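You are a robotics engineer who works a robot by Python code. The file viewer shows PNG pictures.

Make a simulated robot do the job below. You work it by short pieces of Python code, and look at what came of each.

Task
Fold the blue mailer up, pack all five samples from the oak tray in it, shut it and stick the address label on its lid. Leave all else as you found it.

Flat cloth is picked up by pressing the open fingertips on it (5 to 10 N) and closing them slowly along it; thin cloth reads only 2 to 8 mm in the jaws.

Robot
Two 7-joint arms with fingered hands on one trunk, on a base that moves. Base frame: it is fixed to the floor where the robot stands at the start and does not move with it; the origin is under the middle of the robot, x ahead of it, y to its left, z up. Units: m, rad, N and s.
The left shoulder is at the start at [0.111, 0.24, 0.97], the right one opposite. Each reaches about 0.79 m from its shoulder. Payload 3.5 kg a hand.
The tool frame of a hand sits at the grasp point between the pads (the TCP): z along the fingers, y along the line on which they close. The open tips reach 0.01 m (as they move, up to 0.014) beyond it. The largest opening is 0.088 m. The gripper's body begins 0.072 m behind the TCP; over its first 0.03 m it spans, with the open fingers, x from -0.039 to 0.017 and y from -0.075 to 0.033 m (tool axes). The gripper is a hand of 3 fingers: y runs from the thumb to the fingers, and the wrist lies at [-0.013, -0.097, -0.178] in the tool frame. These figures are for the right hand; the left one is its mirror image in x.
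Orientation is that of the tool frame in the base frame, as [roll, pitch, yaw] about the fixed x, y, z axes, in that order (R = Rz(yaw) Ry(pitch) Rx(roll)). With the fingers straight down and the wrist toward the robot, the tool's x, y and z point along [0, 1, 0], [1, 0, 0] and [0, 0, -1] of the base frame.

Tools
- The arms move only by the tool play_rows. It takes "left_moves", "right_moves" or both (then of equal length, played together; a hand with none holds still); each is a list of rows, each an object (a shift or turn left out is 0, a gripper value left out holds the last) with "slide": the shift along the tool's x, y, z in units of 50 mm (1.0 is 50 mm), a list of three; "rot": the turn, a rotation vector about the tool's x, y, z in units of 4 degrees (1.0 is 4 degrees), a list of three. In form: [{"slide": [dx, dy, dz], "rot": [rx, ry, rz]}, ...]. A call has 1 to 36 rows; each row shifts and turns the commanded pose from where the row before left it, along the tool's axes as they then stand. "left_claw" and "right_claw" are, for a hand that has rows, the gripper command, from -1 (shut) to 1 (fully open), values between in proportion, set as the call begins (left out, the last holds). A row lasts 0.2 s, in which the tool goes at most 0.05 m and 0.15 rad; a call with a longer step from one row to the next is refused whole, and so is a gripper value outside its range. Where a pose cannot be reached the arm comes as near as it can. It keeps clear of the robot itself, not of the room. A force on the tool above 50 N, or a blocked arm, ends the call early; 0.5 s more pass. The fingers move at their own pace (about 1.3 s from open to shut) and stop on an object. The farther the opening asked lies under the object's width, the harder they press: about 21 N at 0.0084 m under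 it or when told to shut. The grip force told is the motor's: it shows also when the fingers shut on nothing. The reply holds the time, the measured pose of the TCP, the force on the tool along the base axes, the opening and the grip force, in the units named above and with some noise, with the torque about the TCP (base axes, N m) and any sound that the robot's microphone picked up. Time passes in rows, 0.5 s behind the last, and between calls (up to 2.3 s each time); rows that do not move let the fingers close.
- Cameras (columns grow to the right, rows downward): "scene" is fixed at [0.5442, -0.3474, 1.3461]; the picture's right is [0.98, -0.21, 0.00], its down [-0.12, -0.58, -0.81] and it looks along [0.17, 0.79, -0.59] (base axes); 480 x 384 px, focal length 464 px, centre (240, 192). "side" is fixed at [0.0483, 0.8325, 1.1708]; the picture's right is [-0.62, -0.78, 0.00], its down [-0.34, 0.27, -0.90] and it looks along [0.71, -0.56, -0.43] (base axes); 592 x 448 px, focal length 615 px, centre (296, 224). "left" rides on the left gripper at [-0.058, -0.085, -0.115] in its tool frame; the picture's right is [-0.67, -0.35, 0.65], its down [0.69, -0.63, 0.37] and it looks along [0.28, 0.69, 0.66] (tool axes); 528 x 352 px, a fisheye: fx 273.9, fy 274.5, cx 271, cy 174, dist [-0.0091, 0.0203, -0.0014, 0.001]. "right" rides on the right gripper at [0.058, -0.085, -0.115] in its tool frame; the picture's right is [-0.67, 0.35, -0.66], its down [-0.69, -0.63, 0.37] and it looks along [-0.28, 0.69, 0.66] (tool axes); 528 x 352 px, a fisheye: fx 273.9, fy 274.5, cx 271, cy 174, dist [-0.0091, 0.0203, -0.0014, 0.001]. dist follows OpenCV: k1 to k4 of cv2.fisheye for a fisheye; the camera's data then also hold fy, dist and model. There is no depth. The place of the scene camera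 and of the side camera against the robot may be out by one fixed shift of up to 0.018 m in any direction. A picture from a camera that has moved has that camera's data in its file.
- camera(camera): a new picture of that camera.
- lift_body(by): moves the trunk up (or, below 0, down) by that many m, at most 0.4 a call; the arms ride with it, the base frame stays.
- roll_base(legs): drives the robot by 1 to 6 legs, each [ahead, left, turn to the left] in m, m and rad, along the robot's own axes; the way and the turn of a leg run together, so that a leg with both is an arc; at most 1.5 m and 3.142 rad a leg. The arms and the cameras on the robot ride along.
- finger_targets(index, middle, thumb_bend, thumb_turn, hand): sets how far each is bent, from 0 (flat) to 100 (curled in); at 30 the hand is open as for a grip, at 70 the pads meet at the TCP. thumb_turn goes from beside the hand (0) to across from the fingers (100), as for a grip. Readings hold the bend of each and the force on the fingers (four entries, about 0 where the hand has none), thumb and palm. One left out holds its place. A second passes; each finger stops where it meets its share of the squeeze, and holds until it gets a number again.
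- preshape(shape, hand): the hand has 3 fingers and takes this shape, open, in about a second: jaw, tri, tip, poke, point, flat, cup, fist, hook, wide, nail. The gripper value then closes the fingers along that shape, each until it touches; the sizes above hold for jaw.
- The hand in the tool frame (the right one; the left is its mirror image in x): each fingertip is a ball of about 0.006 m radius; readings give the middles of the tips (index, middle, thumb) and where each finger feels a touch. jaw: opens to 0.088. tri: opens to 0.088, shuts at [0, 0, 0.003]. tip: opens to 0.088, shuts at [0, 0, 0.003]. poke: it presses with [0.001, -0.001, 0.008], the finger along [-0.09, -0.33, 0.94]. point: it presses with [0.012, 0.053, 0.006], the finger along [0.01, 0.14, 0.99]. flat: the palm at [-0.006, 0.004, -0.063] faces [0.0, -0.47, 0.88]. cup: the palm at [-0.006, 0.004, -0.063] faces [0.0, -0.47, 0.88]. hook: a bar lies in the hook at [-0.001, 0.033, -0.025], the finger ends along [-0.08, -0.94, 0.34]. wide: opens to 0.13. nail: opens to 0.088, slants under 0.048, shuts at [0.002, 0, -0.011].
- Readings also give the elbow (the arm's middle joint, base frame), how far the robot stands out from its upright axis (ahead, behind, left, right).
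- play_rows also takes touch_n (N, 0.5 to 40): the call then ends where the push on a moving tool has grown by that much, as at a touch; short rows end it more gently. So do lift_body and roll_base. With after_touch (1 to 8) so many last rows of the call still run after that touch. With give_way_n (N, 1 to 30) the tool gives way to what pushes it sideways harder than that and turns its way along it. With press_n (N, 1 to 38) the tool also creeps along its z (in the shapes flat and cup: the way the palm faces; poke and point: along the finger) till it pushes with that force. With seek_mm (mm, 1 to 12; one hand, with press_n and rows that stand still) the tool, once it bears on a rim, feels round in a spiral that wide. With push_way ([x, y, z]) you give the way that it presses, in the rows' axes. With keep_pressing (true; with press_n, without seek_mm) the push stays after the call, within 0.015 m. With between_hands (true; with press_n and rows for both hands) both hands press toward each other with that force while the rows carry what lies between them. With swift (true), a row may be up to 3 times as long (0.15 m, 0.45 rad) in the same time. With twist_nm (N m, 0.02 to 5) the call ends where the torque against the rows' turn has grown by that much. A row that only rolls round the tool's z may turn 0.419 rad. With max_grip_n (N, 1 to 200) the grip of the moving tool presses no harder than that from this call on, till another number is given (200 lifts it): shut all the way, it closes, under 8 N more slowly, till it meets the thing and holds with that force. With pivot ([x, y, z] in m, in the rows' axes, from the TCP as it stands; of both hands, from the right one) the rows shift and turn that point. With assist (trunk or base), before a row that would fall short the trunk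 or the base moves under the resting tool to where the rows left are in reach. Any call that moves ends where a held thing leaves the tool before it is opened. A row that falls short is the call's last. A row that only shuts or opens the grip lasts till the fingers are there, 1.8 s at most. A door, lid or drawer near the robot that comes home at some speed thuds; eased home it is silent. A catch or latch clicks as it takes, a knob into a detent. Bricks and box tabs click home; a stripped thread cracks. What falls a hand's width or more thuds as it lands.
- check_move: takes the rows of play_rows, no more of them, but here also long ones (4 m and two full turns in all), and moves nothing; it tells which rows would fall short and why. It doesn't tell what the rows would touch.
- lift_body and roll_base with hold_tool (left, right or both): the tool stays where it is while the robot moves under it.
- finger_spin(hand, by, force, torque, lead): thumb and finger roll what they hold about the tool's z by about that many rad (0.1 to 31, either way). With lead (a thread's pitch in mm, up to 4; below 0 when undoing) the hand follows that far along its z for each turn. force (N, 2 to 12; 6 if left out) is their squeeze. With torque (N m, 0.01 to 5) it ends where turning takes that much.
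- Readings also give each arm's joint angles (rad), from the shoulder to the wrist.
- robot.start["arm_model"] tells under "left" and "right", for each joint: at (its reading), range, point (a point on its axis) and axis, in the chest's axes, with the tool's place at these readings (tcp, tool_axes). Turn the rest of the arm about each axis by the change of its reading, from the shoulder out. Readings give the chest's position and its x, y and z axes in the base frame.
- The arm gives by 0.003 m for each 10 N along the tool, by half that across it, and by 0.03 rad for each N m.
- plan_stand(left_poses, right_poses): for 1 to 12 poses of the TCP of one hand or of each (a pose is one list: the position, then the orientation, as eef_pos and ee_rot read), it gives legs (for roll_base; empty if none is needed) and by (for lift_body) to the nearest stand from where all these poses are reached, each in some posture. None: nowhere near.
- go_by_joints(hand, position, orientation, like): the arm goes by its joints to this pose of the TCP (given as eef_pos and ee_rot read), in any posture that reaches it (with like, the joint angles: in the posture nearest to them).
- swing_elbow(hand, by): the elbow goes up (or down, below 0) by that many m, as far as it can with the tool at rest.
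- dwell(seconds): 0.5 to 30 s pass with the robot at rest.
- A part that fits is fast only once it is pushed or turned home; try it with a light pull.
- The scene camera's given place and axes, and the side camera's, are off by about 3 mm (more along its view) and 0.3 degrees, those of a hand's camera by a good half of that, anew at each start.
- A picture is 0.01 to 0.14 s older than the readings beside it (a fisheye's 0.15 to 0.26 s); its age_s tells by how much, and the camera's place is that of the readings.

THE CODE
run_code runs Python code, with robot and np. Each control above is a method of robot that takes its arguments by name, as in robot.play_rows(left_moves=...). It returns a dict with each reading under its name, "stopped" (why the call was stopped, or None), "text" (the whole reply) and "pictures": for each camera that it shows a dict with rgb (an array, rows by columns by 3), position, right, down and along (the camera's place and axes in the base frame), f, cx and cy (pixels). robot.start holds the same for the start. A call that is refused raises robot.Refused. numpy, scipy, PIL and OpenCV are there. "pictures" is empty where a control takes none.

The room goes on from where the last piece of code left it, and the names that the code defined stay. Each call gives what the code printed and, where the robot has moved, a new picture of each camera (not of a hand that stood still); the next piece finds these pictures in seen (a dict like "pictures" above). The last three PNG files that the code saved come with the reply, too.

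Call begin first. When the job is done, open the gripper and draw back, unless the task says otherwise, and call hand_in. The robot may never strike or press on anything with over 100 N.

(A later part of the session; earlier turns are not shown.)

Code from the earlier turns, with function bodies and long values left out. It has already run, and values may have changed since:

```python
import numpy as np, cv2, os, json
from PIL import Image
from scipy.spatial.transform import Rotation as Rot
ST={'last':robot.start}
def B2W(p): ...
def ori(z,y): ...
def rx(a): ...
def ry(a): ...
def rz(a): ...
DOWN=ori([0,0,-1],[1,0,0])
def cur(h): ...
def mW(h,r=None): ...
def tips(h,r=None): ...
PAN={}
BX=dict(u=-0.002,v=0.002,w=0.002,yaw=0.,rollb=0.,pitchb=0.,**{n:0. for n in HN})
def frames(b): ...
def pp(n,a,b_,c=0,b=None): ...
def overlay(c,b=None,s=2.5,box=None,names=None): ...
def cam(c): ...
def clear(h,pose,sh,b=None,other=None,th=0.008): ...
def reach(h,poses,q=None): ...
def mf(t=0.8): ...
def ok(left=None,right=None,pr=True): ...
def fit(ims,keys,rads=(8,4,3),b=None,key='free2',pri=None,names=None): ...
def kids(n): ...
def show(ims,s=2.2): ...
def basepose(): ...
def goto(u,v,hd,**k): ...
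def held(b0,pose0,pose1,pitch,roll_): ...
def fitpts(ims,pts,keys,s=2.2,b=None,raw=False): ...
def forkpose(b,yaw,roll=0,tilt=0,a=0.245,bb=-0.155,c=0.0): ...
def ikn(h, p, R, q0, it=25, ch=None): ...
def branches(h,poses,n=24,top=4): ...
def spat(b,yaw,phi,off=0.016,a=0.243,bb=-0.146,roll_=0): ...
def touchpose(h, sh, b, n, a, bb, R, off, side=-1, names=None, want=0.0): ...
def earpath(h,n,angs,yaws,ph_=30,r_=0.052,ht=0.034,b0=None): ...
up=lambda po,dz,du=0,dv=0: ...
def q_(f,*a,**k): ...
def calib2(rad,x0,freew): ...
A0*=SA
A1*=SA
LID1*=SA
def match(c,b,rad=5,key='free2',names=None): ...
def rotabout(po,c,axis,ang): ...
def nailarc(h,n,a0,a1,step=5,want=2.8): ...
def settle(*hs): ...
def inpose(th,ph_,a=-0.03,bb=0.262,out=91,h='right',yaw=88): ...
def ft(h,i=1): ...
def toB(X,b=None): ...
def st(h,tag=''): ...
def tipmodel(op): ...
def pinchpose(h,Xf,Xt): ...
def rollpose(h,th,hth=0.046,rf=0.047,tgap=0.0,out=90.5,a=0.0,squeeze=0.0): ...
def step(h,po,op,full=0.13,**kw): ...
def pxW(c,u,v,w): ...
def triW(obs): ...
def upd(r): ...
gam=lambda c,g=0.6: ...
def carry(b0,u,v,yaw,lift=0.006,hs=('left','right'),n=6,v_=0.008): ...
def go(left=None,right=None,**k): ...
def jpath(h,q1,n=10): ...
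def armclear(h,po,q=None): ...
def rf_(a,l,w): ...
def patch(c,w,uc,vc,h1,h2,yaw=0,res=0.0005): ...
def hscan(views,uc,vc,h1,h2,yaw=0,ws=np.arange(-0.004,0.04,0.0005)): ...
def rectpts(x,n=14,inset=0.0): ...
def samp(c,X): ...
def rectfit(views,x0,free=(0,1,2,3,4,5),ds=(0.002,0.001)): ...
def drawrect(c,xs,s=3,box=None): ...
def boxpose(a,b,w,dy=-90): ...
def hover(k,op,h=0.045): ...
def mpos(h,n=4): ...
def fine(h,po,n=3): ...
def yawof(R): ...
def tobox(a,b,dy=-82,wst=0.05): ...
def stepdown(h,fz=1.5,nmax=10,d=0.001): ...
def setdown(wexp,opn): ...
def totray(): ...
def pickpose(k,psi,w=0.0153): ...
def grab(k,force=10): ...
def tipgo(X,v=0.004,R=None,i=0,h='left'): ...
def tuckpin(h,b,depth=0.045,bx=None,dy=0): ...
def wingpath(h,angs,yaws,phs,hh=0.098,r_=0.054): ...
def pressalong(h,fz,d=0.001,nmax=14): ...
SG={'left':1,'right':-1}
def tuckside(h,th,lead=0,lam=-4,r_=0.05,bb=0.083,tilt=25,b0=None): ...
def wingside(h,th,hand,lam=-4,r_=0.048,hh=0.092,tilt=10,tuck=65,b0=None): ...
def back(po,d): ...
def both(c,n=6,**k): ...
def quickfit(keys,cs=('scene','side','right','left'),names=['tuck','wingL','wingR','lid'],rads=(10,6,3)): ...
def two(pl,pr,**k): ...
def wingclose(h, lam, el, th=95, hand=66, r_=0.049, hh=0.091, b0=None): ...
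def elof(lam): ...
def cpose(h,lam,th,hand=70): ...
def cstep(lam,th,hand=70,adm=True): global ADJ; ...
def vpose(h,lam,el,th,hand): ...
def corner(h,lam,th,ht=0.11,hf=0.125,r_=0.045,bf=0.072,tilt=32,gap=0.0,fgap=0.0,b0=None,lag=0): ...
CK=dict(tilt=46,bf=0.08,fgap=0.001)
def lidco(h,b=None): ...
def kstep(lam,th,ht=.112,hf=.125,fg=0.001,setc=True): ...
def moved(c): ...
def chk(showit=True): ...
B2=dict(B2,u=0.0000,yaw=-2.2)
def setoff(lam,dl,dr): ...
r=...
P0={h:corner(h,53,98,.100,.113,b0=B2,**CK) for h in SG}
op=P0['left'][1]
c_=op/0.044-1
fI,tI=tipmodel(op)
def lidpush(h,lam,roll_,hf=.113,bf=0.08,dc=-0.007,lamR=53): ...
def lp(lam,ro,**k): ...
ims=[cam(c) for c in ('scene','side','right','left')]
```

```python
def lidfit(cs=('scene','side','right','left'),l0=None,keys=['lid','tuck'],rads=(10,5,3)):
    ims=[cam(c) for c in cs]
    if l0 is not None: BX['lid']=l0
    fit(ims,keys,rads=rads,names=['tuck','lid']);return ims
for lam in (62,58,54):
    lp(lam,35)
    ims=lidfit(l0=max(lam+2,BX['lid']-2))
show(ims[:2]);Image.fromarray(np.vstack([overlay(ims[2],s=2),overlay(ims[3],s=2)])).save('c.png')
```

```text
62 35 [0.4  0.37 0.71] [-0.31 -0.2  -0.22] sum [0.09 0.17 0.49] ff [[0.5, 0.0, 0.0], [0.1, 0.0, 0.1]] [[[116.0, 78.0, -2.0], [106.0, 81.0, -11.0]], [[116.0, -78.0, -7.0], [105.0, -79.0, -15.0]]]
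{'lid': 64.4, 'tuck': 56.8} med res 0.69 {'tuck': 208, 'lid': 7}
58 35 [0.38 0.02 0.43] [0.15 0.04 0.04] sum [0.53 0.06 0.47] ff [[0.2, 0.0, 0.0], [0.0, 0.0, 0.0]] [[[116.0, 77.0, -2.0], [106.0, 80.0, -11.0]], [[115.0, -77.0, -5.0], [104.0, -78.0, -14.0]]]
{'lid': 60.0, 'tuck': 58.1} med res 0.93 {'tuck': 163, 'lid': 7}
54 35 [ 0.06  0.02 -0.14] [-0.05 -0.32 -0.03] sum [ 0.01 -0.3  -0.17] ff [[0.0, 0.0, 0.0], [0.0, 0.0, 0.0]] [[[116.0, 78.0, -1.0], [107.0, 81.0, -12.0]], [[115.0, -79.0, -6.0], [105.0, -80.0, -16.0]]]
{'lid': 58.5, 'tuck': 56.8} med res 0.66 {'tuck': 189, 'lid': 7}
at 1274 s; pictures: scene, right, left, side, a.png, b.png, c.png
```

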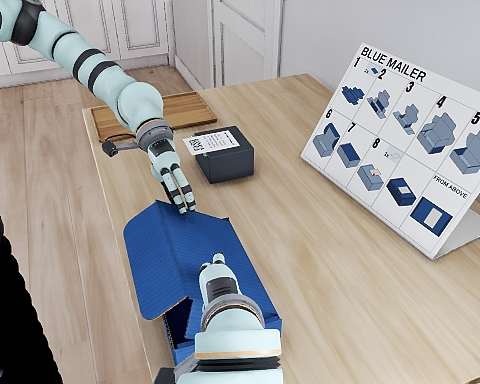

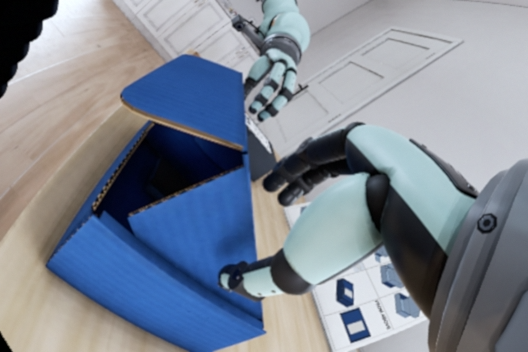

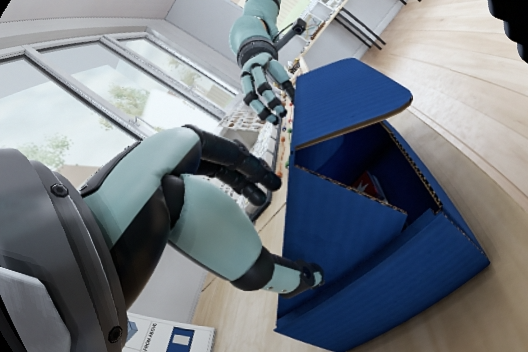

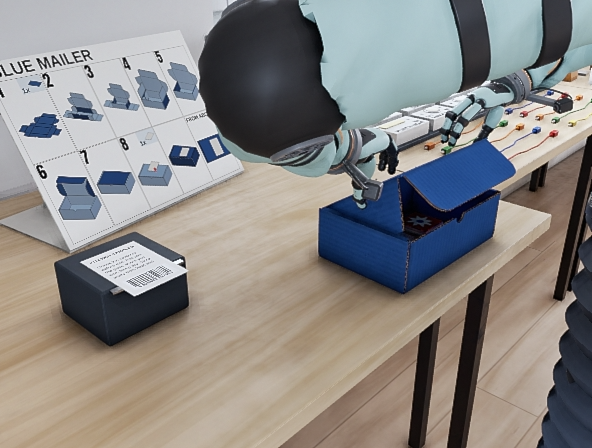

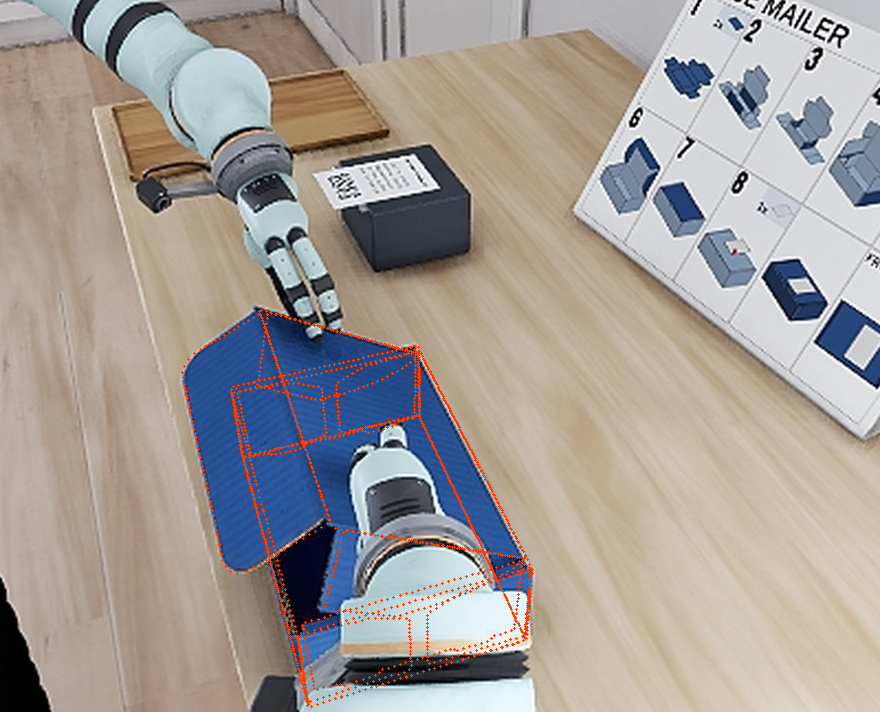

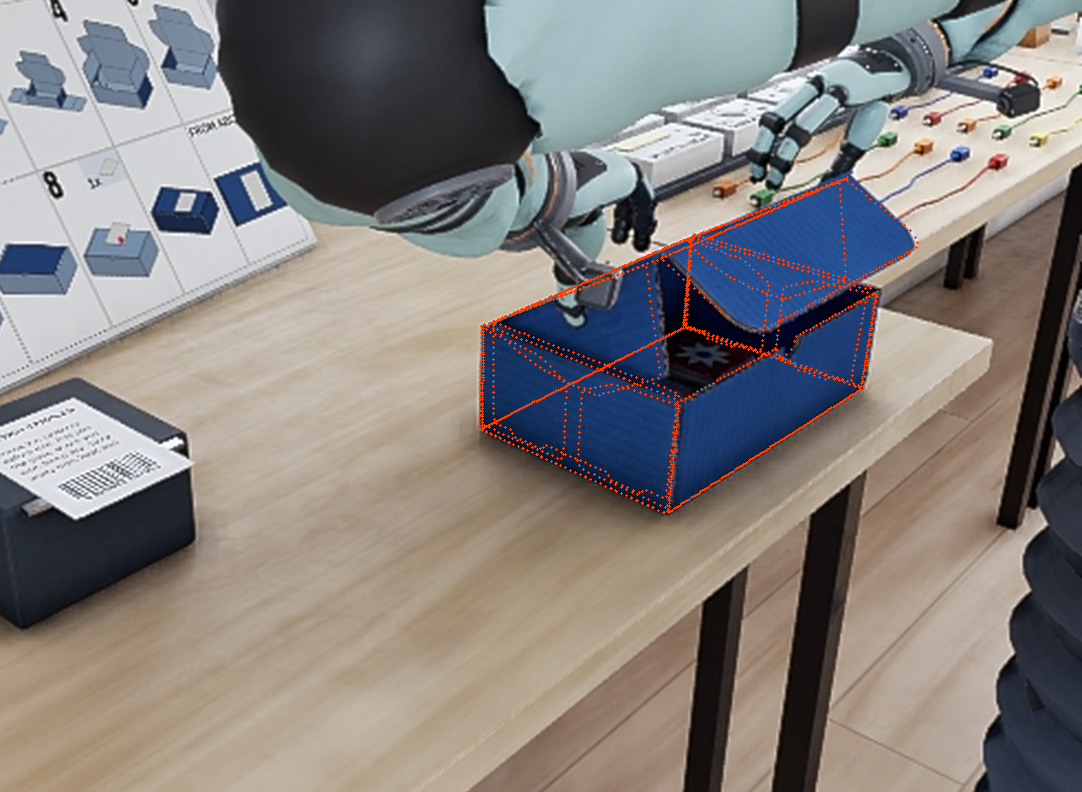

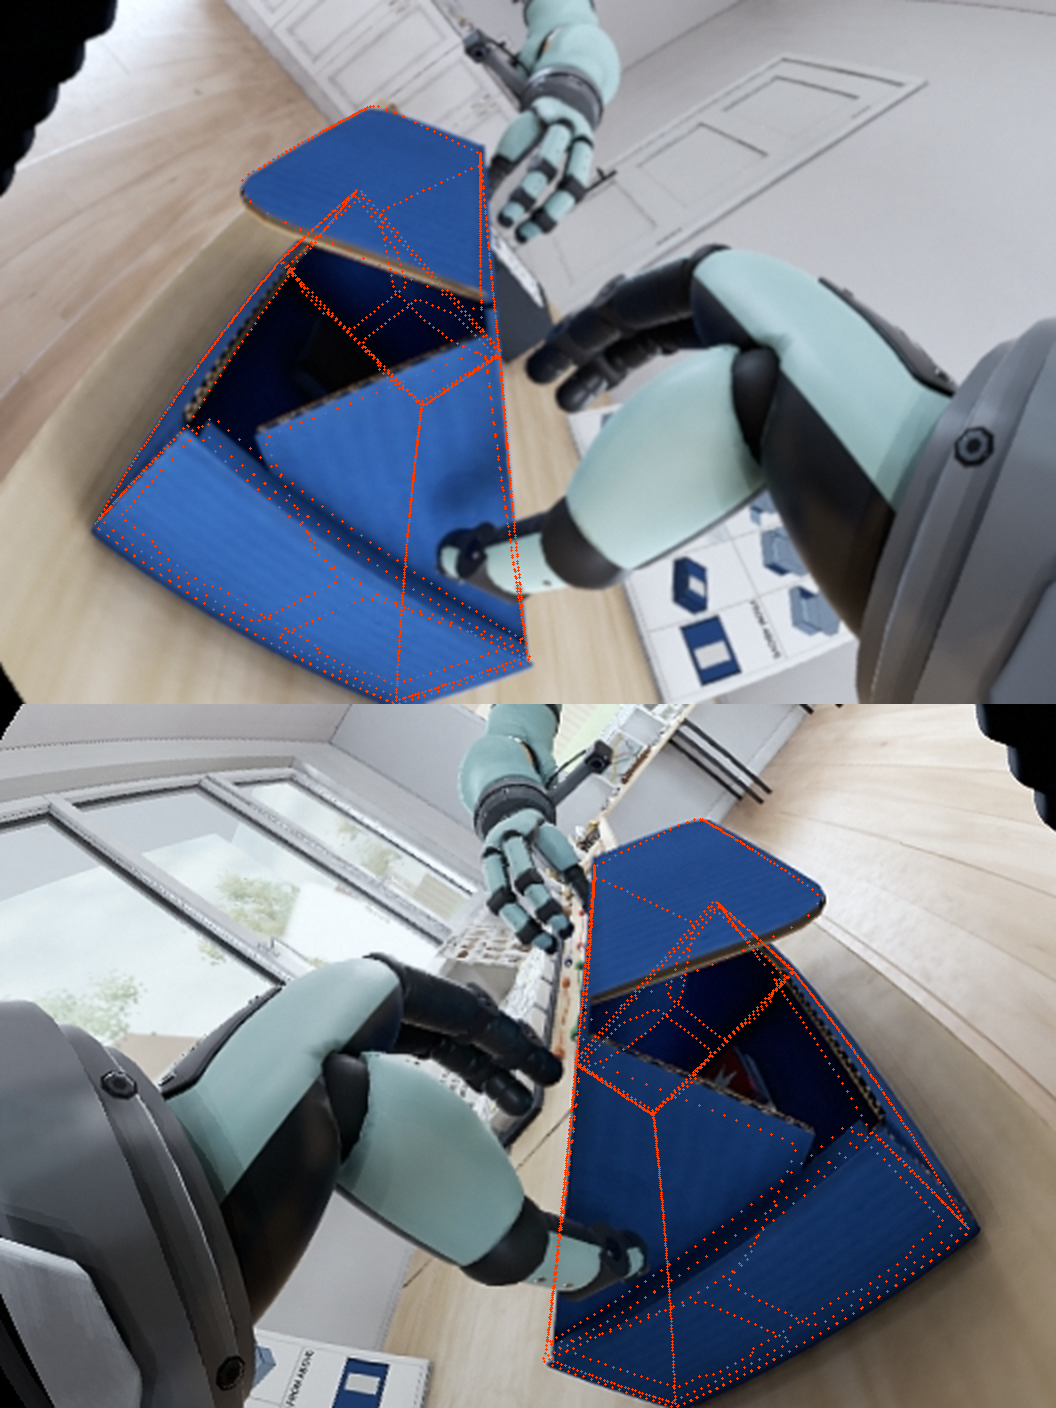

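```python
pl=up(cur('left') if 0 else mW('left'),0.07,0,0.04);pr=up(mW('right'),0.07,0,-0.04)
two(pl,pr,v=0.02)
ims=[cam(c) for c in ('scene','side','right','left')]
print(moved(ims[1]))
fit(ims,['u','v','yaw','lid','tuck'],rads=(4,3,3),names=['tuck','lid','front','outL','outR','back'])
show(ims[:2]);Image.fromarray(np.vstack([overlay(ims[2],s=2),overlay(ims[3],s=2)])).save('c.png')
print({h:np.round(ST['last'][h+'_joints'],2) for h in SG} if 'left_joints' in ST['last'] else ST['last'].keys())
```

```text
[([-3.7, 0.1], 0.98), ([-3.2, 1.4], 0.99), ([-1.0, 0.3], 0.99)]
{'u': -0.0037, 'v': -0.0807, 'yaw': -2.0, 'lid': 57.3, 'tuck': 59.5} med res 0.68 {'tuck': 232, 'lid': 12, 'outR': 8, 'outL': 8, 'back': 2, 'front': 12}
dict_keys(['stopped', 'text', 't', 'left_eef_pos', 'left_ee_rot', 'left_ft_force', 'left_wrist_torque', 'left_grip_width', 'left_gripper_force', 'left_shape', 'left_bend', 'left_finger forces', 'left_fingertips', 'left_joint angles', 'left_elbow', 'right_eef_pos', 'right_ee_rot', 'right_ft_force', 'right_wrist_torque', 'right_grip_width', 'right_gripper_force', 'right_shape', 'right_bend', 'right_finger forces', 'right_fingertips', 'right_joint angles', 'right_elbow', 'trunk travel left (down, up)', 'robot x, y, heading', 'stands out', 'chest position', 'chest axes', 'pictures', 'arm_model', "left joints allow a turn about the tool's z of", "right joints allow a turn about the tool's z of", 'left_mean force', 'right_mean force', 'stopped in row 13 (left hand)', 'left_touch', 'stopped in row 7 (left hand)', 'right hand out of reach, approached as far as the arm can', 'right_touch', 'stopped in row 5 (left hand)', 'stopped in row 3 (left hand)', 'stopped in row 2 (left hand)', 'stopped in row 11 (left hand)', 'stopped in row 6 (left hand)', 'stopped in row 8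 (left hand)', 'stopped in row 5 (right hand)', 'stopped in row 4 (left hand)', 'stopped in row 2 (right hand)', 'heard', 'left hand out of reach, approached as far as the arm can', 'stopped in row 3 (right hand)'])
at 1275 s; pictures: scene, right, left, side, a.png, b.png, c.png
```

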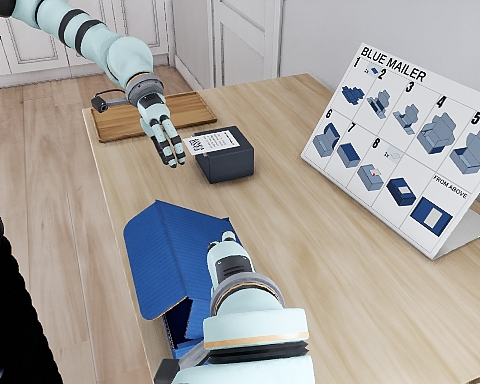

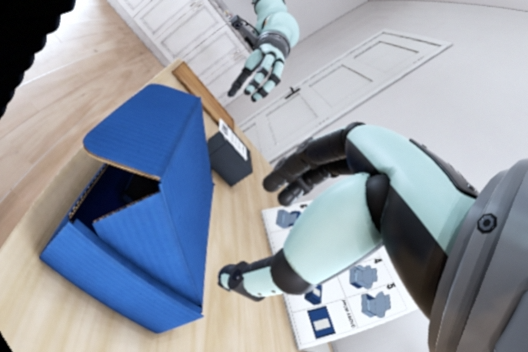

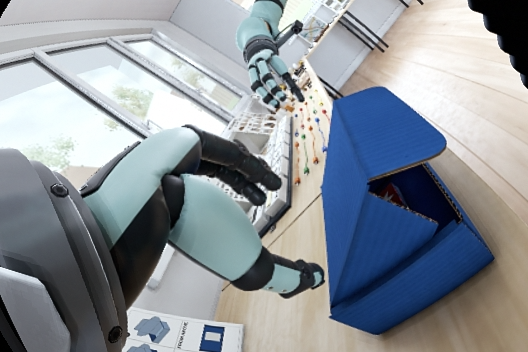

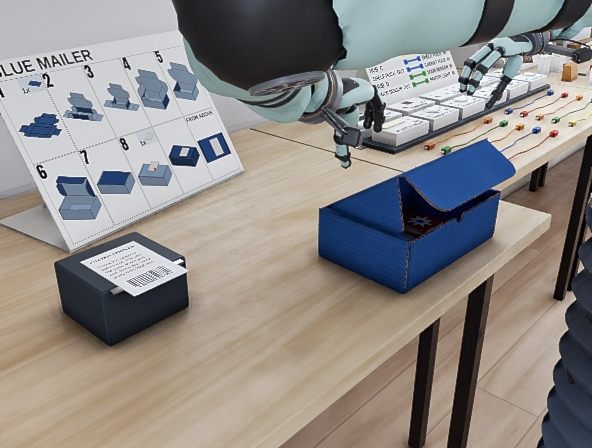

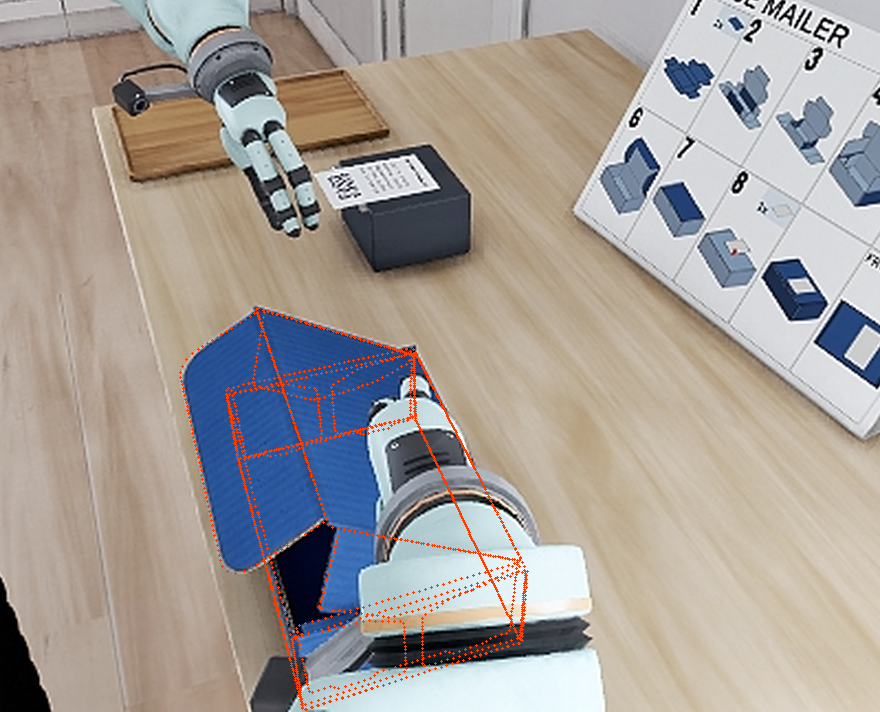

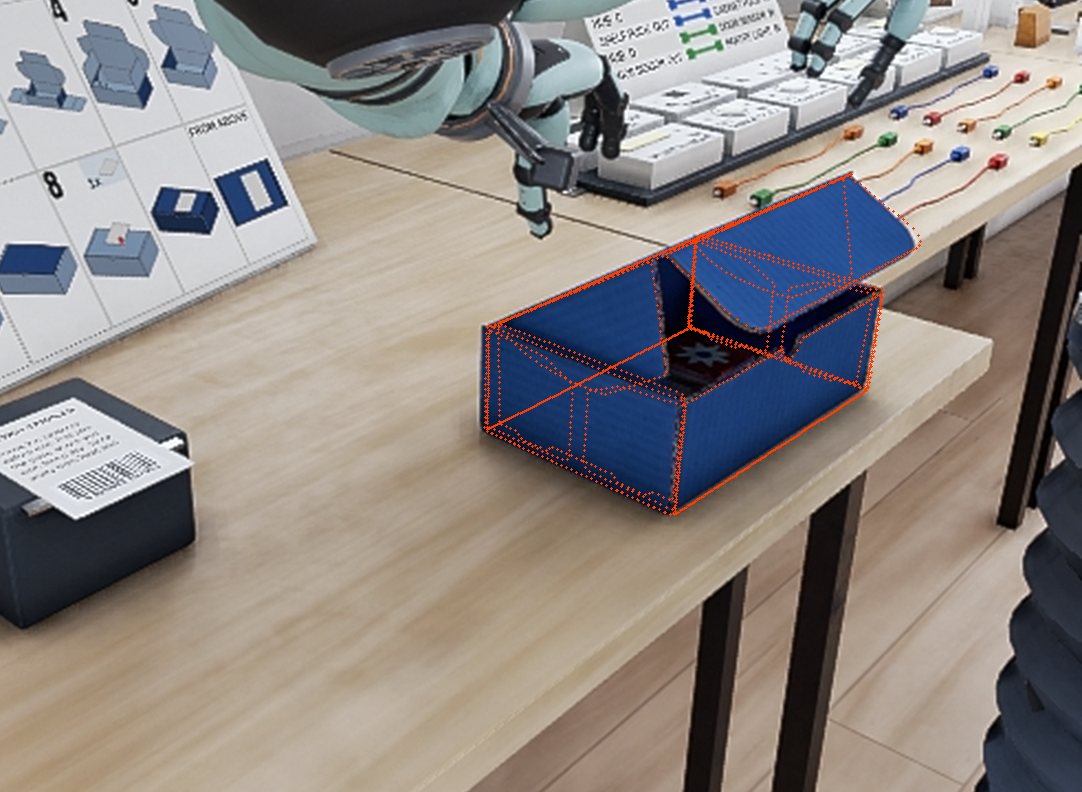

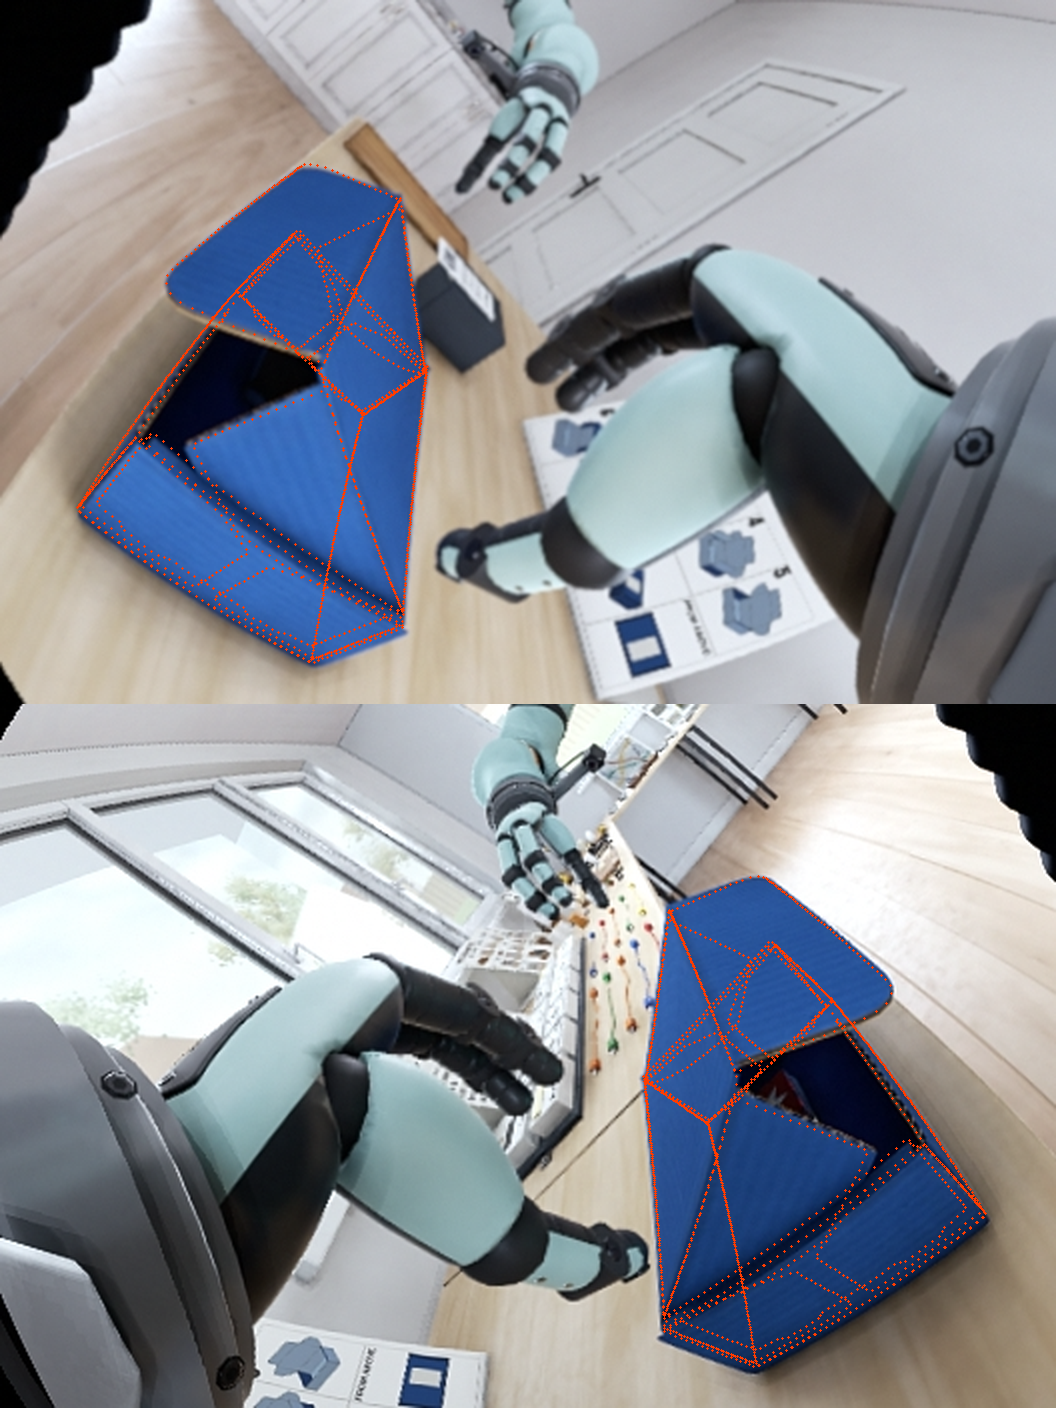

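```python
BX.update(u=-0.002,v=-0.0803,yaw=-2.0,lid=58,tuck=58.5);B4=dict(BX)
def backstop(gap=0.0,hgt=0.04,tilt=0,roll_=0,db=0.0,b=None):
    b=b or B4;R=rz(b['yaw'])@ry(tilt)@rx(roll_)@rz(-90)@DOWN
    return (pp('base' if 'base' in PAN else list(PAN)[0],A0+0.002+0.006+gap,db,hgt,b),R)
print(list(PAN))
for tilt in (0,6,10,14):
    for gap in (0.0,0.005,0.009):
        po=backstop(gap,0.04,tilt);print(tilt,gap,np.round(po[0],3),np.round(po[1][:,2],2),clear('left',po,'jaw',B4,th=0.015))
def tk(lam,t,r_=0.047,d=0.055,fg=0.004,tR=107,bb=0.0,gap=0.0,b0=None):
    b0=b0 or B4;bR=dict(b0,lid=lam,tuck=tR)
    Xt=pp('tuck',LID1+r_,bb,-0.0078,bR);Xf=pp('lid',LID1-d,bb,-0.008-fg,bR)
    Xf0=pp('lid',LID1-d,bb,-0.008,bR);op=np.linalg.norm(Xf0-Xt)-0.0118;f,tt=tipmodel(op)
    y=(Xf-Xt)/np.linalg.norm(Xf-Xt);x=frames(bR)['lid'][0][:,1];z=np.cross(x,y)
    R=ori(z,y)@rx(-np.degrees(np.arctan2(f[2]-tt[2],f[1]-tt[1])))
    b=dict(b0,lid=lam,tuck=t);X=pp('tuck',LID1+r_,bb,-0.0078-gap,b)
    return (X-R@tt,R),op,b
for lam,t in [(58,58),(58,75),(58,90),(58,107),(63,107),(68,107)]:
    po,op,b=tk(lam,t);print(lam,t,np.round(po[0],3),np.round(po[1][:,2],2),round(op,4),clear('right',po,op/0.044-1,b,other=(backstop(0.005,0.04,8),'jaw'),th=0.012))
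```

```text
['base', 'front', 'back', 'lid', 'tuck', 'feL', 'beL', 'wingL', 'outL', 'spL', 'inL', 'feR', 'beR', 'wingR', 'outR', 'spR', 'inR']
0 0.0 [ 0.083 -0.083  0.042] [ 0.  0. -1.] {'back': ('index', -7.5), 'lid': ('index', -7.2)}
0 0.005 [ 0.088 -0.083  0.042] [ 0.  0. -1.] {'back': ('index', -5.5), 'lid': ('index', -5.2)}
0 0.009 [ 0.092 -0.084  0.042] [ 0.  0. -1.] {'back': ('index', -1.6), 'lid': ('index', -1.2)}
6 0.0 [ 0.083 -0.083  0.042] [-0.1   0.   -0.99] {'back': ('index', -6.5), 'lid': ('index', -6.1)}
6 0.005 [ 0.088 -0.083  0.042] [-0.1   0.   -0.99] {'back': ('index', -1.5), 'lid': ('index', -1.2)}
6 0.009 [ 0.092 -0.084  0.042] [-0.1   0.   -0.99] {'back': ('index', 2.4), 'lid': ('index', 2.8)}
10 0.0 [ 0.083 -0.083  0.042] [-0.17  0.01 -0.98] {'back': ('index', -5.2), 'lid': ('index', -3.5)}
10 0.005 [ 0.088 -0.083  0.042] [-0.17  0.01 -0.98] {'back': ('index', -0.2), 'lid': ('index', 1.5)}
10 0.009 [ 0.092 -0.084  0.042] [-0.17  0.01 -0.98] {'back': ('index', 3.8), 'lid': ('index', 5.5)}
14 0.0 [ 0.083 -0.083  0.042] [-0.24  0.01 -0.97] {'back': ('index', -5.4), 'lid': ('index', -0.8)}
14 0.005 [ 0.088 -0.083  0.042] [-0.24  0.01 -0.97] {'back': ('index', -0.4), 'lid': ('index', 4.1)}
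14 0.009 [ 0.092 -0.084  0.042] [-0.24  0.01 -0.97] {'back': ('index', 3.6), 'lid': ('index', 8.0)}
58 58 [-0.062 -0.078  0.159] [ 0.33 -0.01 -0.94] 0.0618 {'tuck': ('thumb', -0.0)}
58 75 [-0.056 -0.078  0.146] [ 0.33 -0.01 -0.94] 0.0618 {'lid': ('index', 5.4), 'tuck': ('thumb', 0.0)}
58 90 [-0.048 -0.079  0.137] [ 0.33 -0.01 -0.94] 0.0618 {'lid': ('index', 1.7), 'tuck': ('thumb', 0.0)}
58 107 [-0.036 -0.079  0.129] [ 0.33 -0.01 -0.94] 0.0618 {'lid': ('index', 1.5), 'tuck': ('thumb', 0.0)}
63 107 [-0.04  -0.079  0.119] [ 0.41 -0.01 -0.91] 0.0618 {'lid': ('index', 1.5), 'tuck': ('thumb', 0.0)}
68 107 [-0.043 -0.079  0.109] [ 0.49 -0.02 -0.87] 0.0618 {'front': ('thumb', -3.5), 'lid': ('index', 1.5), 'tuck': ('thumb', 0.0)}
at 1275 s; pictures: none, as the robot has not moved
```

```python
def backstop(gap=0.0,hgt=0.045,tilt=10,db=0.0,b=None,yw=3):
    b=b or B4;R=rz(b['yaw']+yw)@ry(tilt)@rz(-90)@DOWN
    return (pp('base',A0+0.002+0.006+0.0025+gap,db,hgt,b),R)
for yw in(3,-3):
    po=backstop(yw=yw);R,t=frames(B4)['base'];X=po[0]+np.array([[-.005,.049,.002],[.009,.05,.003],[0,-.05,.001]])@po[1].T;print(yw,np.round((X-t)@R,4).tolist(),clear('left',po,'jaw',B4))
TKP=dict(r_=0.042,d=0.055)
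po,op,b=tk(68,107,**TKP);print(op,clear('right',po,op/0.044-1,b))
PL=[up(backstop(0.02),0.14),backstop(0.02),backstop(0)]
PR=[up(tk(58,58,gap=0.01,**TKP)[0],0.06),tk(58,58,gap=0.01,**TKP)[0],tk(58,107,**TKP)[0],tk(68,107,**TKP)[0]]
print({h:np.round(ST['last'][h+'_joint angles'],2) for h in SG},{h:np.round(mW(h)[0],3) for h in SG})
print(ok(left=PL),ok(right=PR))
reach('left',PL);reach('right',PR)
branches('left',PL);branches('right',PR);
```

```text
3 [[0.0853, -0.0492, 0.0439], [0.0989, -0.0495, 0.0405], [0.0852, 0.0499, 0.044]] {'back': ('thumb', -0.6), 'lid': ('index', 0.9)}
-3 [[0.0802, -0.0487, 0.0439], [0.0937, -0.0504, 0.0405], [0.0904, 0.0499, 0.044]] {'back': ('index', -5.4), 'lid': ('index', -2.8)}
0.05935277218460155 {'lid': ('index', 1.7), 'tuck': ('thumb', 0.1)}
{'left': array([ 0.87,  1.33, -1.11,  1.96, -0.73,  0.51,  1.48]), 'right': array([ 0.92,  1.26, -1.09,  1.86, -0.79,  0.65,  1.46])} {'left': array([-0.009,  0.07 ,  0.206]), 'right': array([-0.015, -0.228,  0.21 ])}
['left hand would fall short: row 12 (row 12: the arm is stretched; short by 0.025 m and 0.0 rad; another posture of the arm reaches the last pose; with assist the robot looks for a place from which the rows are in reach)']
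False True
    [ 1.58  0.47 -1.63  0.85 -0.99  1.17  1.76] e 0.0001 elbow [-0.07  0.18  0.44]
    [ 1.34  0.24 -1.62  0.48 -0.95  1.13  1.5 ] e 0.0124 elbow [-0.1   0.13  0.35]
    [ 1.33  0.23 -1.64  0.49 -0.96  1.13  1.52] e 0.0001 elbow [-0.1   0.13  0.35]
    [ 1.65  0.52 -1.66  2.26  1.3  -2.16  2.87] e 0.0001 elbow [-0.11 -0.34  0.47]
    [ 1.53  0.46 -1.76  2.16  1.11 -2.11  2.87] e 0.0001 elbow [-0.12 -0.34  0.42]
    [ 1.48  0.45 -1.81  2.02  0.94 -1.93  2.76] e 0.0000 elbow [-0.12 -0.34  0.4 ]
    [ 1.38  0.37 -1.9   1.98  0.82 -2.15  2.93] e 0.0002 elbow [-0.13 -0.32  0.37]
  score -0.83 [ 1.43  0.45 -1.25  0.84 -1.45  1.33  1.83] -> [ 1.26  0.22 -1.32  0.48 -1.35  1.21  1.56] err 0.0116 elbow w 0.34 minq6 1.21
  score -0.87 [ 1.18  0.19 -0.37  0.83  1.77 -1.83 -0.34] -> [ 1.1   0.06 -0.35  0.47  1.57 -1.51 -0.8 ] err 0.0121 elbow w 0.30 minq6 1.48
  score -0.90 [ 1.67  0.45 -1.85  0.85 -0.71  1.11  1.68] -> [ 1.33  0.23 -1.61  0.48 -1.    1.14  1.52] err 0.0123 elbow w 0.35 minq6 1.13
  score -1.03 [ 1.32  0.38 -0.93  0.84  2.18 -1.5  -0.45] -> [ 1.13  0.12 -0.63  0.47  1.82 -1.42 -0.81] err 0.0137 elbow w 0.31 minq6 1.41
  score 0.27 [ 0.99  0.39 -1.13  2.25  1.1  -2.58  2.44] -> [ 0.67  0.37 -1.26  1.98  0.15 -1.91  2.02] err 0.0000 elbow w 0.21 minq6 1.91
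  score 0.26 [ 1.34  0.51 -1.41  2.25  2.57  2.41 -2.25] -> [ 0.91  0.43 -1.48  1.98  2.15  2.06 -2.17] err 0.0000 elbow w 0.26 minq6 2.06
  score 0.25 [ 0.31 -0.17 -0.72  2.22  0.1  -2.08  1.16] -> [ 0.31  0.18 -0.95  1.96 -0.21 -1.58  1.49] err 0.0000 elbow w 0.16 minq6 1.58
  score -0.67 [ 2.34  0.24 -2.19  2.24 -2.75  1.44 -0.8 ] -> [ 2.19 -0.3  -2.53  1.94 -2.83  1.5  -0.38] err 0.0070 elbow w 0.51 minq6 1.34
at 1275 s; pictures: scene, side
```

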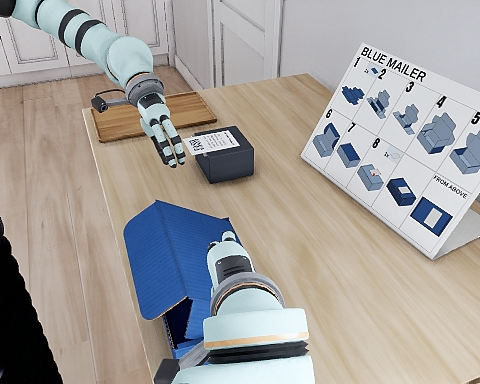

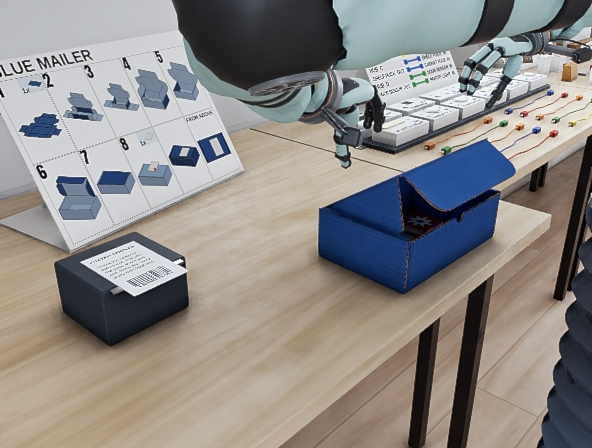

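```python
two(up(mW('left'),0.10),up(mW('right'),0.10),v=0.03)
print(basepose())
goto(-0.457,-0.135,-4.5)
r=upd(robot.lift_body(by=-0.05));settle()
print(basepose(),r['stopped'],{h:np.round(mW(h)[0],3) for h in SG})
print(ok(left=PL),ok(right=PR))
reach('left',PL);reach('right',PR)
branches('left',PL);branches('right',PR);
```

```text
(array([-0.4574, -0.0506]), np.float64(-4.530929197979579))
base at [-0.4572 -0.1352] heading -4.1 None []
(array([-0.4571, -0.1349]), np.float64(-4.129858741388002)) None {'left': array([-0.012, -0.014,  0.257]), 'right': array([-0.013, -0.31 ,  0.262])}
True True
    [ 1.61  0.83 -1.49  1.22 -1.15  1.23  1.84] e 0.0002 elbow [-0.07  0.19  0.42]
    [ 1.38  0.63 -1.51  0.96 -1.14  1.12  1.66] e 0.0000 elbow [-0.07  0.16  0.33]
    [ 1.37  0.7  -1.52  1.12 -1.15  1.04  1.75] e 0.0000 elbow [-0.08  0.18  0.34]
    [ 2.4   0.22 -1.88  2.08  1.55 -1.6   2.96] e 0.0000 elbow [-0.15 -0.28  0.58]
    [ 2.04  0.19 -1.82  2.02  1.45 -1.93  2.97] e 0.0190 elbow [-0.11 -0.3   0.48]
    [ 1.93  0.18 -1.87  1.91  1.31 -1.86  2.95] e 0.0000 elbow [-0.1  -0.3   0.45]
    [ 1.49  0.17 -1.71  1.9   1.11 -2.38  2.97] e 0.0003 elbow [-0.11 -0.34  0.32]
  score 0.93 [ 1.62  0.83 -1.51  1.22 -1.13  1.23  1.84] -> [ 1.35  0.7  -1.47  1.12 -1.2   1.06  1.76] err 0.0000 elbow w 0.33 minq6 1.06
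  score 0.92 [ 1.23  0.64 -0.71  1.21 -2.    1.74  1.84] -> [ 1.12  0.62 -0.99  1.11 -1.74  1.34  1.79] err 0.0000 elbow w 0.28 minq6 1.34
  score 0.74 [ 1.11  0.42 -0.3   1.2   2.03 -2.11 -0.07] -> [ 0.92  0.37 -0.4   1.1   1.8  -1.78 -0.44] err 0.0000 elbow w 0.21 minq6 1.78
  score 0.55 [ 1.35  0.75 -0.99  1.21  2.35 -1.52 -0.36] -> [ 1.02  0.52 -0.72  1.1   1.99 -1.53 -0.51] err 0.0000 elbow w 0.25 minq6 1.53
  score 0.21 [ 1.64  0.26 -1.36  2.08  2.65  2.62 -2.29] -> [ 1.31  0.18 -1.58  1.9   2.23  2.43 -2.21] err 0.0000 elbow w 0.27 minq6 2.35
  score 0.17 [ 2.45  0.2  -1.92  2.08 -2.49  1.53 -1.07] -> [ 2.35 -0.23 -2.23  1.87 -2.68  1.56 -0.7 ] err 0.0000 elbow w 0.50 minq6 1.39
  score -1.36 [ 2.16  0.28 -1.72  2.08  1.58 -1.91  2.96] -> [ 1.37  0.18 -1.63  1.9   1.01 -2.42  2.86] err 0.0139 elbow w 0.29 minq6 1.91
at 1280 s; pictures: scene, right, left, side
```

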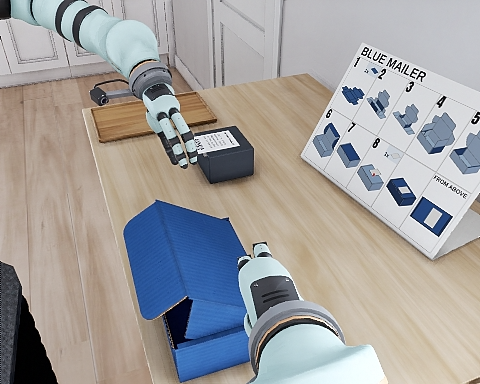

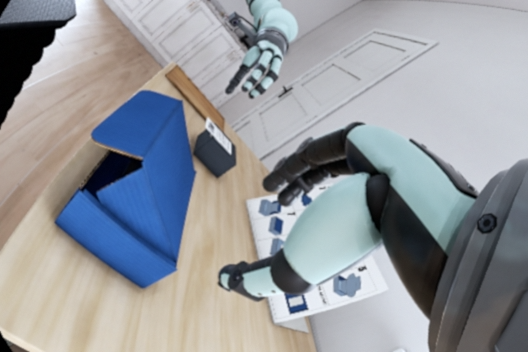

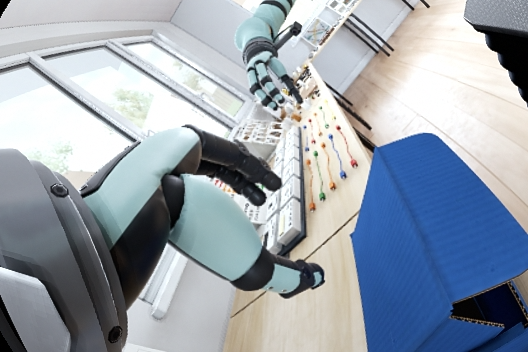

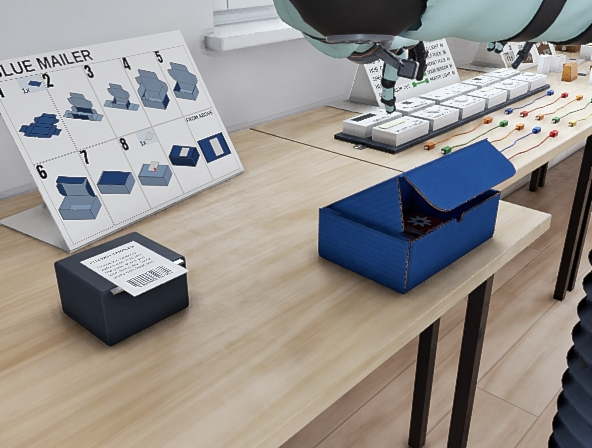

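```python
def tk(lam,t,r_=0.042,d=0.055,fg=0.004,tR=107,bb=0.0,gap=0.0,b0=None,tilt=35,db=0.02,lamR=None):
    b0=b0 or B4;bR=dict(b0,lid=lam if lamR is None else lamR,tuck=tR)
    Xt=pp('tuck',LID1+r_,bb,-0.0078,bR);Xf=pp('lid',LID1-d,bb+db,-0.008-fg,bR)
    Xf0=pp('lid',LID1-d,bb+db,-0.008,bR);op=np.linalg.norm(Xf0-Xt)-0.0118;f,tt=tipmodel(op)
    y=(Xf-Xt)/np.linalg.norm(Xf-Xt);x=frames(bR)['lid'][0][:,1];x=x-(x@y)*y;x/=np.linalg.norm(x);z=np.cross(x,y)
    z=z*np.cos(np.radians(tilt))+x*np.sin(np.radians(tilt))
    R=ori(z,y)@rx(-np.degrees(np.arctan2(f[2]-tt[2],f[1]-tt[1])))
    b=dict(b0,lid=lam,tuck=t);X=pp('tuck',LID1+r_,bb,-0.0078-gap,b)
    return (X-R@tt,R),op,b
for tilt,db in [(20,0.02),(35,0.02),(20,0.04),(35,0.04)]:
    K=dict(tilt=tilt,db=db)
    PR=[up(tk(58,58,gap=0.01,**K)[0],0.06),tk(58,58,gap=0.01,**K)[0],tk(58,107,**K)[0],tk(68,107,**K)[0]]
    print(K,tk(58,107,**K)[1],np.round(PR[2][1][:,2],2),ok(right=PR));reach('right',PR)
    for lam,t in [(58,58),(58,90),(58,107),(68,107)]:
        po,op,b=tk(lam,t,**K);print('      ',lam,t,clear('right',po,op/0.044-1,b,other=(backstop(),'jaw'),th=0.008))
```

```text
{'tilt': 20, 'db': 0.02} 0.06211019543712357 [ 0.19  0.33 -0.93] True
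    [ 2.28  0.45 -1.98  2.25  0.87 -1.26  2.95] e 0.0000 elbow [-0.13 -0.35  0.57]
    [ 2.06  0.38 -1.99  2.18  0.76 -1.4   2.97] e 0.0002 elbow [-0.1  -0.35  0.5 ]
    [ 1.98  0.35 -2.05  2.05  0.64 -1.31  2.94] e 0.0000 elbow [-0.09 -0.35  0.47]
    [ 1.8   0.3  -2.04  2.05  0.57 -1.64  2.97] e 0.0002 elbow [-0.09 -0.35  0.42]
       58 58 {'tuck': ('thumb', -0.0)}
       58 90 {'lid': ('middle', 1.9), 'tuck': ('thumb', 0.0)}
       58 107 {'lid': ('middle', 1.5), 'tuck': ('thumb', 0.0)}
       68 107 {'lid': ('middle', 1.5), 'tuck': ('thumb', 0.0)}
{'tilt': 35, 'db': 0.02} 0.06211019543712357 [ 0.1   0.56 -0.82] True
    [ 2.03  0.62 -1.91  2.29  0.53 -1.19  2.97] e 0.0002 elbow [-0.11 -0.42  0.51]
    [ 1.84  0.55 -1.94  2.21  0.39 -1.25  2.97] e 0.0002 elbow [-0.09 -0.42  0.45]
    [ 1.77  0.52 -1.99  2.06  0.26 -1.14  2.96] e 0.0000 elbow [-0.09 -0.42  0.43]
    [ 1.65  0.46 -2.01  2.05  0.15 -1.38  2.97] e 0.0003 elbow [-0.09 -0.42  0.38]
       58 58 {'tuck': ('thumb', -0.1)}
       58 90 {'lid': ('middle', 0.3), 'tuck': ('thumb', -0.0)}
       58 107 {'lid': ('middle', -0.1), 'tuck': ('thumb', -0.4)}
       68 107 {'lid': ('middle', -0.1), 'tuck': ('thumb', -0.4)}
{'tilt': 20, 'db': 0.04} 0.06982546777540573 [ 0.11  0.31 -0.94] True
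    [ 2.44  0.41 -2.13  2.2   0.58 -0.9   2.92] e 0.0000 elbow [-0.15 -0.33  0.61]
    [ 2.26  0.32 -2.16  2.14  0.51 -1.04  2.97] e 0.0001 elbow [-0.12 -0.32  0.55]
    [ 2.15  0.29 -2.21  2.01  0.41 -0.99  2.95] e 0.0000 elbow [-0.11 -0.32  0.51]
    [ 2.03  0.22 -2.21  2.02  0.43 -1.33  2.97] e 0.0002 elbow [-0.1  -0.32  0.47]
       58 58 {'tuck': ('thumb', -0.1)}
       58 90 {'lid': ('index', 2.2), 'tuck': ('thumb', -0.1)}
       58 107 {'lid': ('thumb', 1.5), 'tuck': ('thumb', -0.1)}
       68 107 {'lid': ('thumb', 1.5), 'tuck': ('thumb', -0.1)}
{'tilt': 35, 'db': 0.04} 0.06982546777540573 [-0.02  0.52 -0.86] True
    [ 2.2   0.59 -2.07  2.2   0.26 -0.8   2.97] e 0.0003 elbow [-0.12 -0.4   0.56]
    [ 2.01  0.52 -2.08  2.13  0.16 -0.89  2.97] e 0.0002 elbow [-0.1 -0.4  0.5]
    [ 1.91  0.49 -2.1   1.98  0.05 -0.81  2.97] e 0.0000 elbow [-0.09 -0.4   0.46]
    [ 1.82  0.43 -2.12  2.    0.02 -1.08  2.95] e 0.0000 elbow [-0.09 -0.39  0.43]
       58 58 {'tuck': ('thumb', -0.1)}
       58 90 {'lid': ('middle', 1.7), 'tuck': ('thumb', -0.1)}
       58 107 {'lid': ('thumb', -5.4), 'tuck': ('thumb', -6.7)}
       68 107 {'lid': ('thumb', -5.4), 'tuck': ('thumb', -6.7)}
at 1280 s; pictures: scene, side
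```

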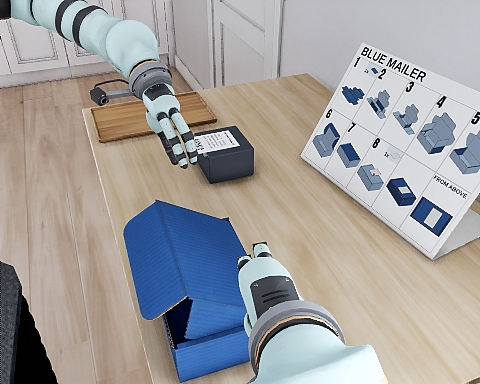

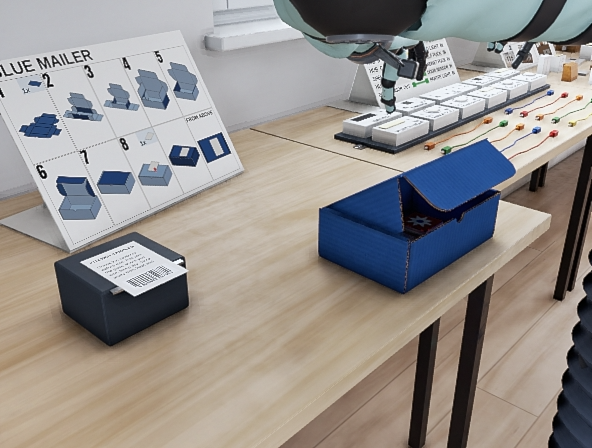

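```python
K=dict(tilt=28,db=0.02)
PR=[up(tk(58,58,gap=0.01,**K)[0],0.06),tk(58,58,gap=0.01,**K)[0],tk(58,107,**K)[0],tk(68,107,**K)[0]]
out=branches('right',PR,n=40)
print(np.round(ST['last']['right_joint angles'],2))
go(left=[up(backstop(0.02),0.2),backstop(0.012)],lc=1.0,v=0.025,w=0.1,hold=2)
R,t=frames(B4)['base'];print(np.round((tips('left')-t)@R,4).tolist(),np.round(ST['last']['left_joint angles'],2),mf(0.5))
```

```text
score 0.26 [ 0.73  0.11 -0.75  2.25  0.74 -1.92  1.58] -> [ 0.58  0.31 -1.    2.05  0.15 -1.24  1.47] err 0.0000 elbow w 0.14 minq6 1.24
  score 0.24 [ 1.36  0.57 -1.25  2.28  0.85 -1.63  2.27] -> [ 0.85  0.45 -1.24  2.06  0.17 -1.32  1.87] err 0.0000 elbow w 0.19 minq6 1.32
  score 0.14 [ 2.63  0.21 -2.33  2.26  0.43 -1.04 -2.63] -> [ 2.2  -0.01 -2.42  2.04  0.51 -1.52 -2.61] err 0.0000 elbow w 0.49 minq6 1.03
  score -0.17 [ 0.35 -0.37 -0.57  2.23  2.38  1.91  2.85] -> [-0.03 -0.35 -0.55  2.02  2.79  1.07  2.84] err 0.0020 elbow w 0.12 minq6 1.07
[ 1.12  1.45 -1.02  2.04 -0.8   0.66  1.72]
[[0.0998, -0.049, 0.0423], [0.1141, -0.0494, 0.0398], [0.1006, 0.0503, 0.0434]] [ 1.37  0.68 -1.49  1.05 -1.17  1.09  1.71] {'left': array([ 0.18, -0.06,  0.08]), 'right': array([0.09, 0.15, 0.16])}
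at 1284 s; pictures: scene, left, side
```

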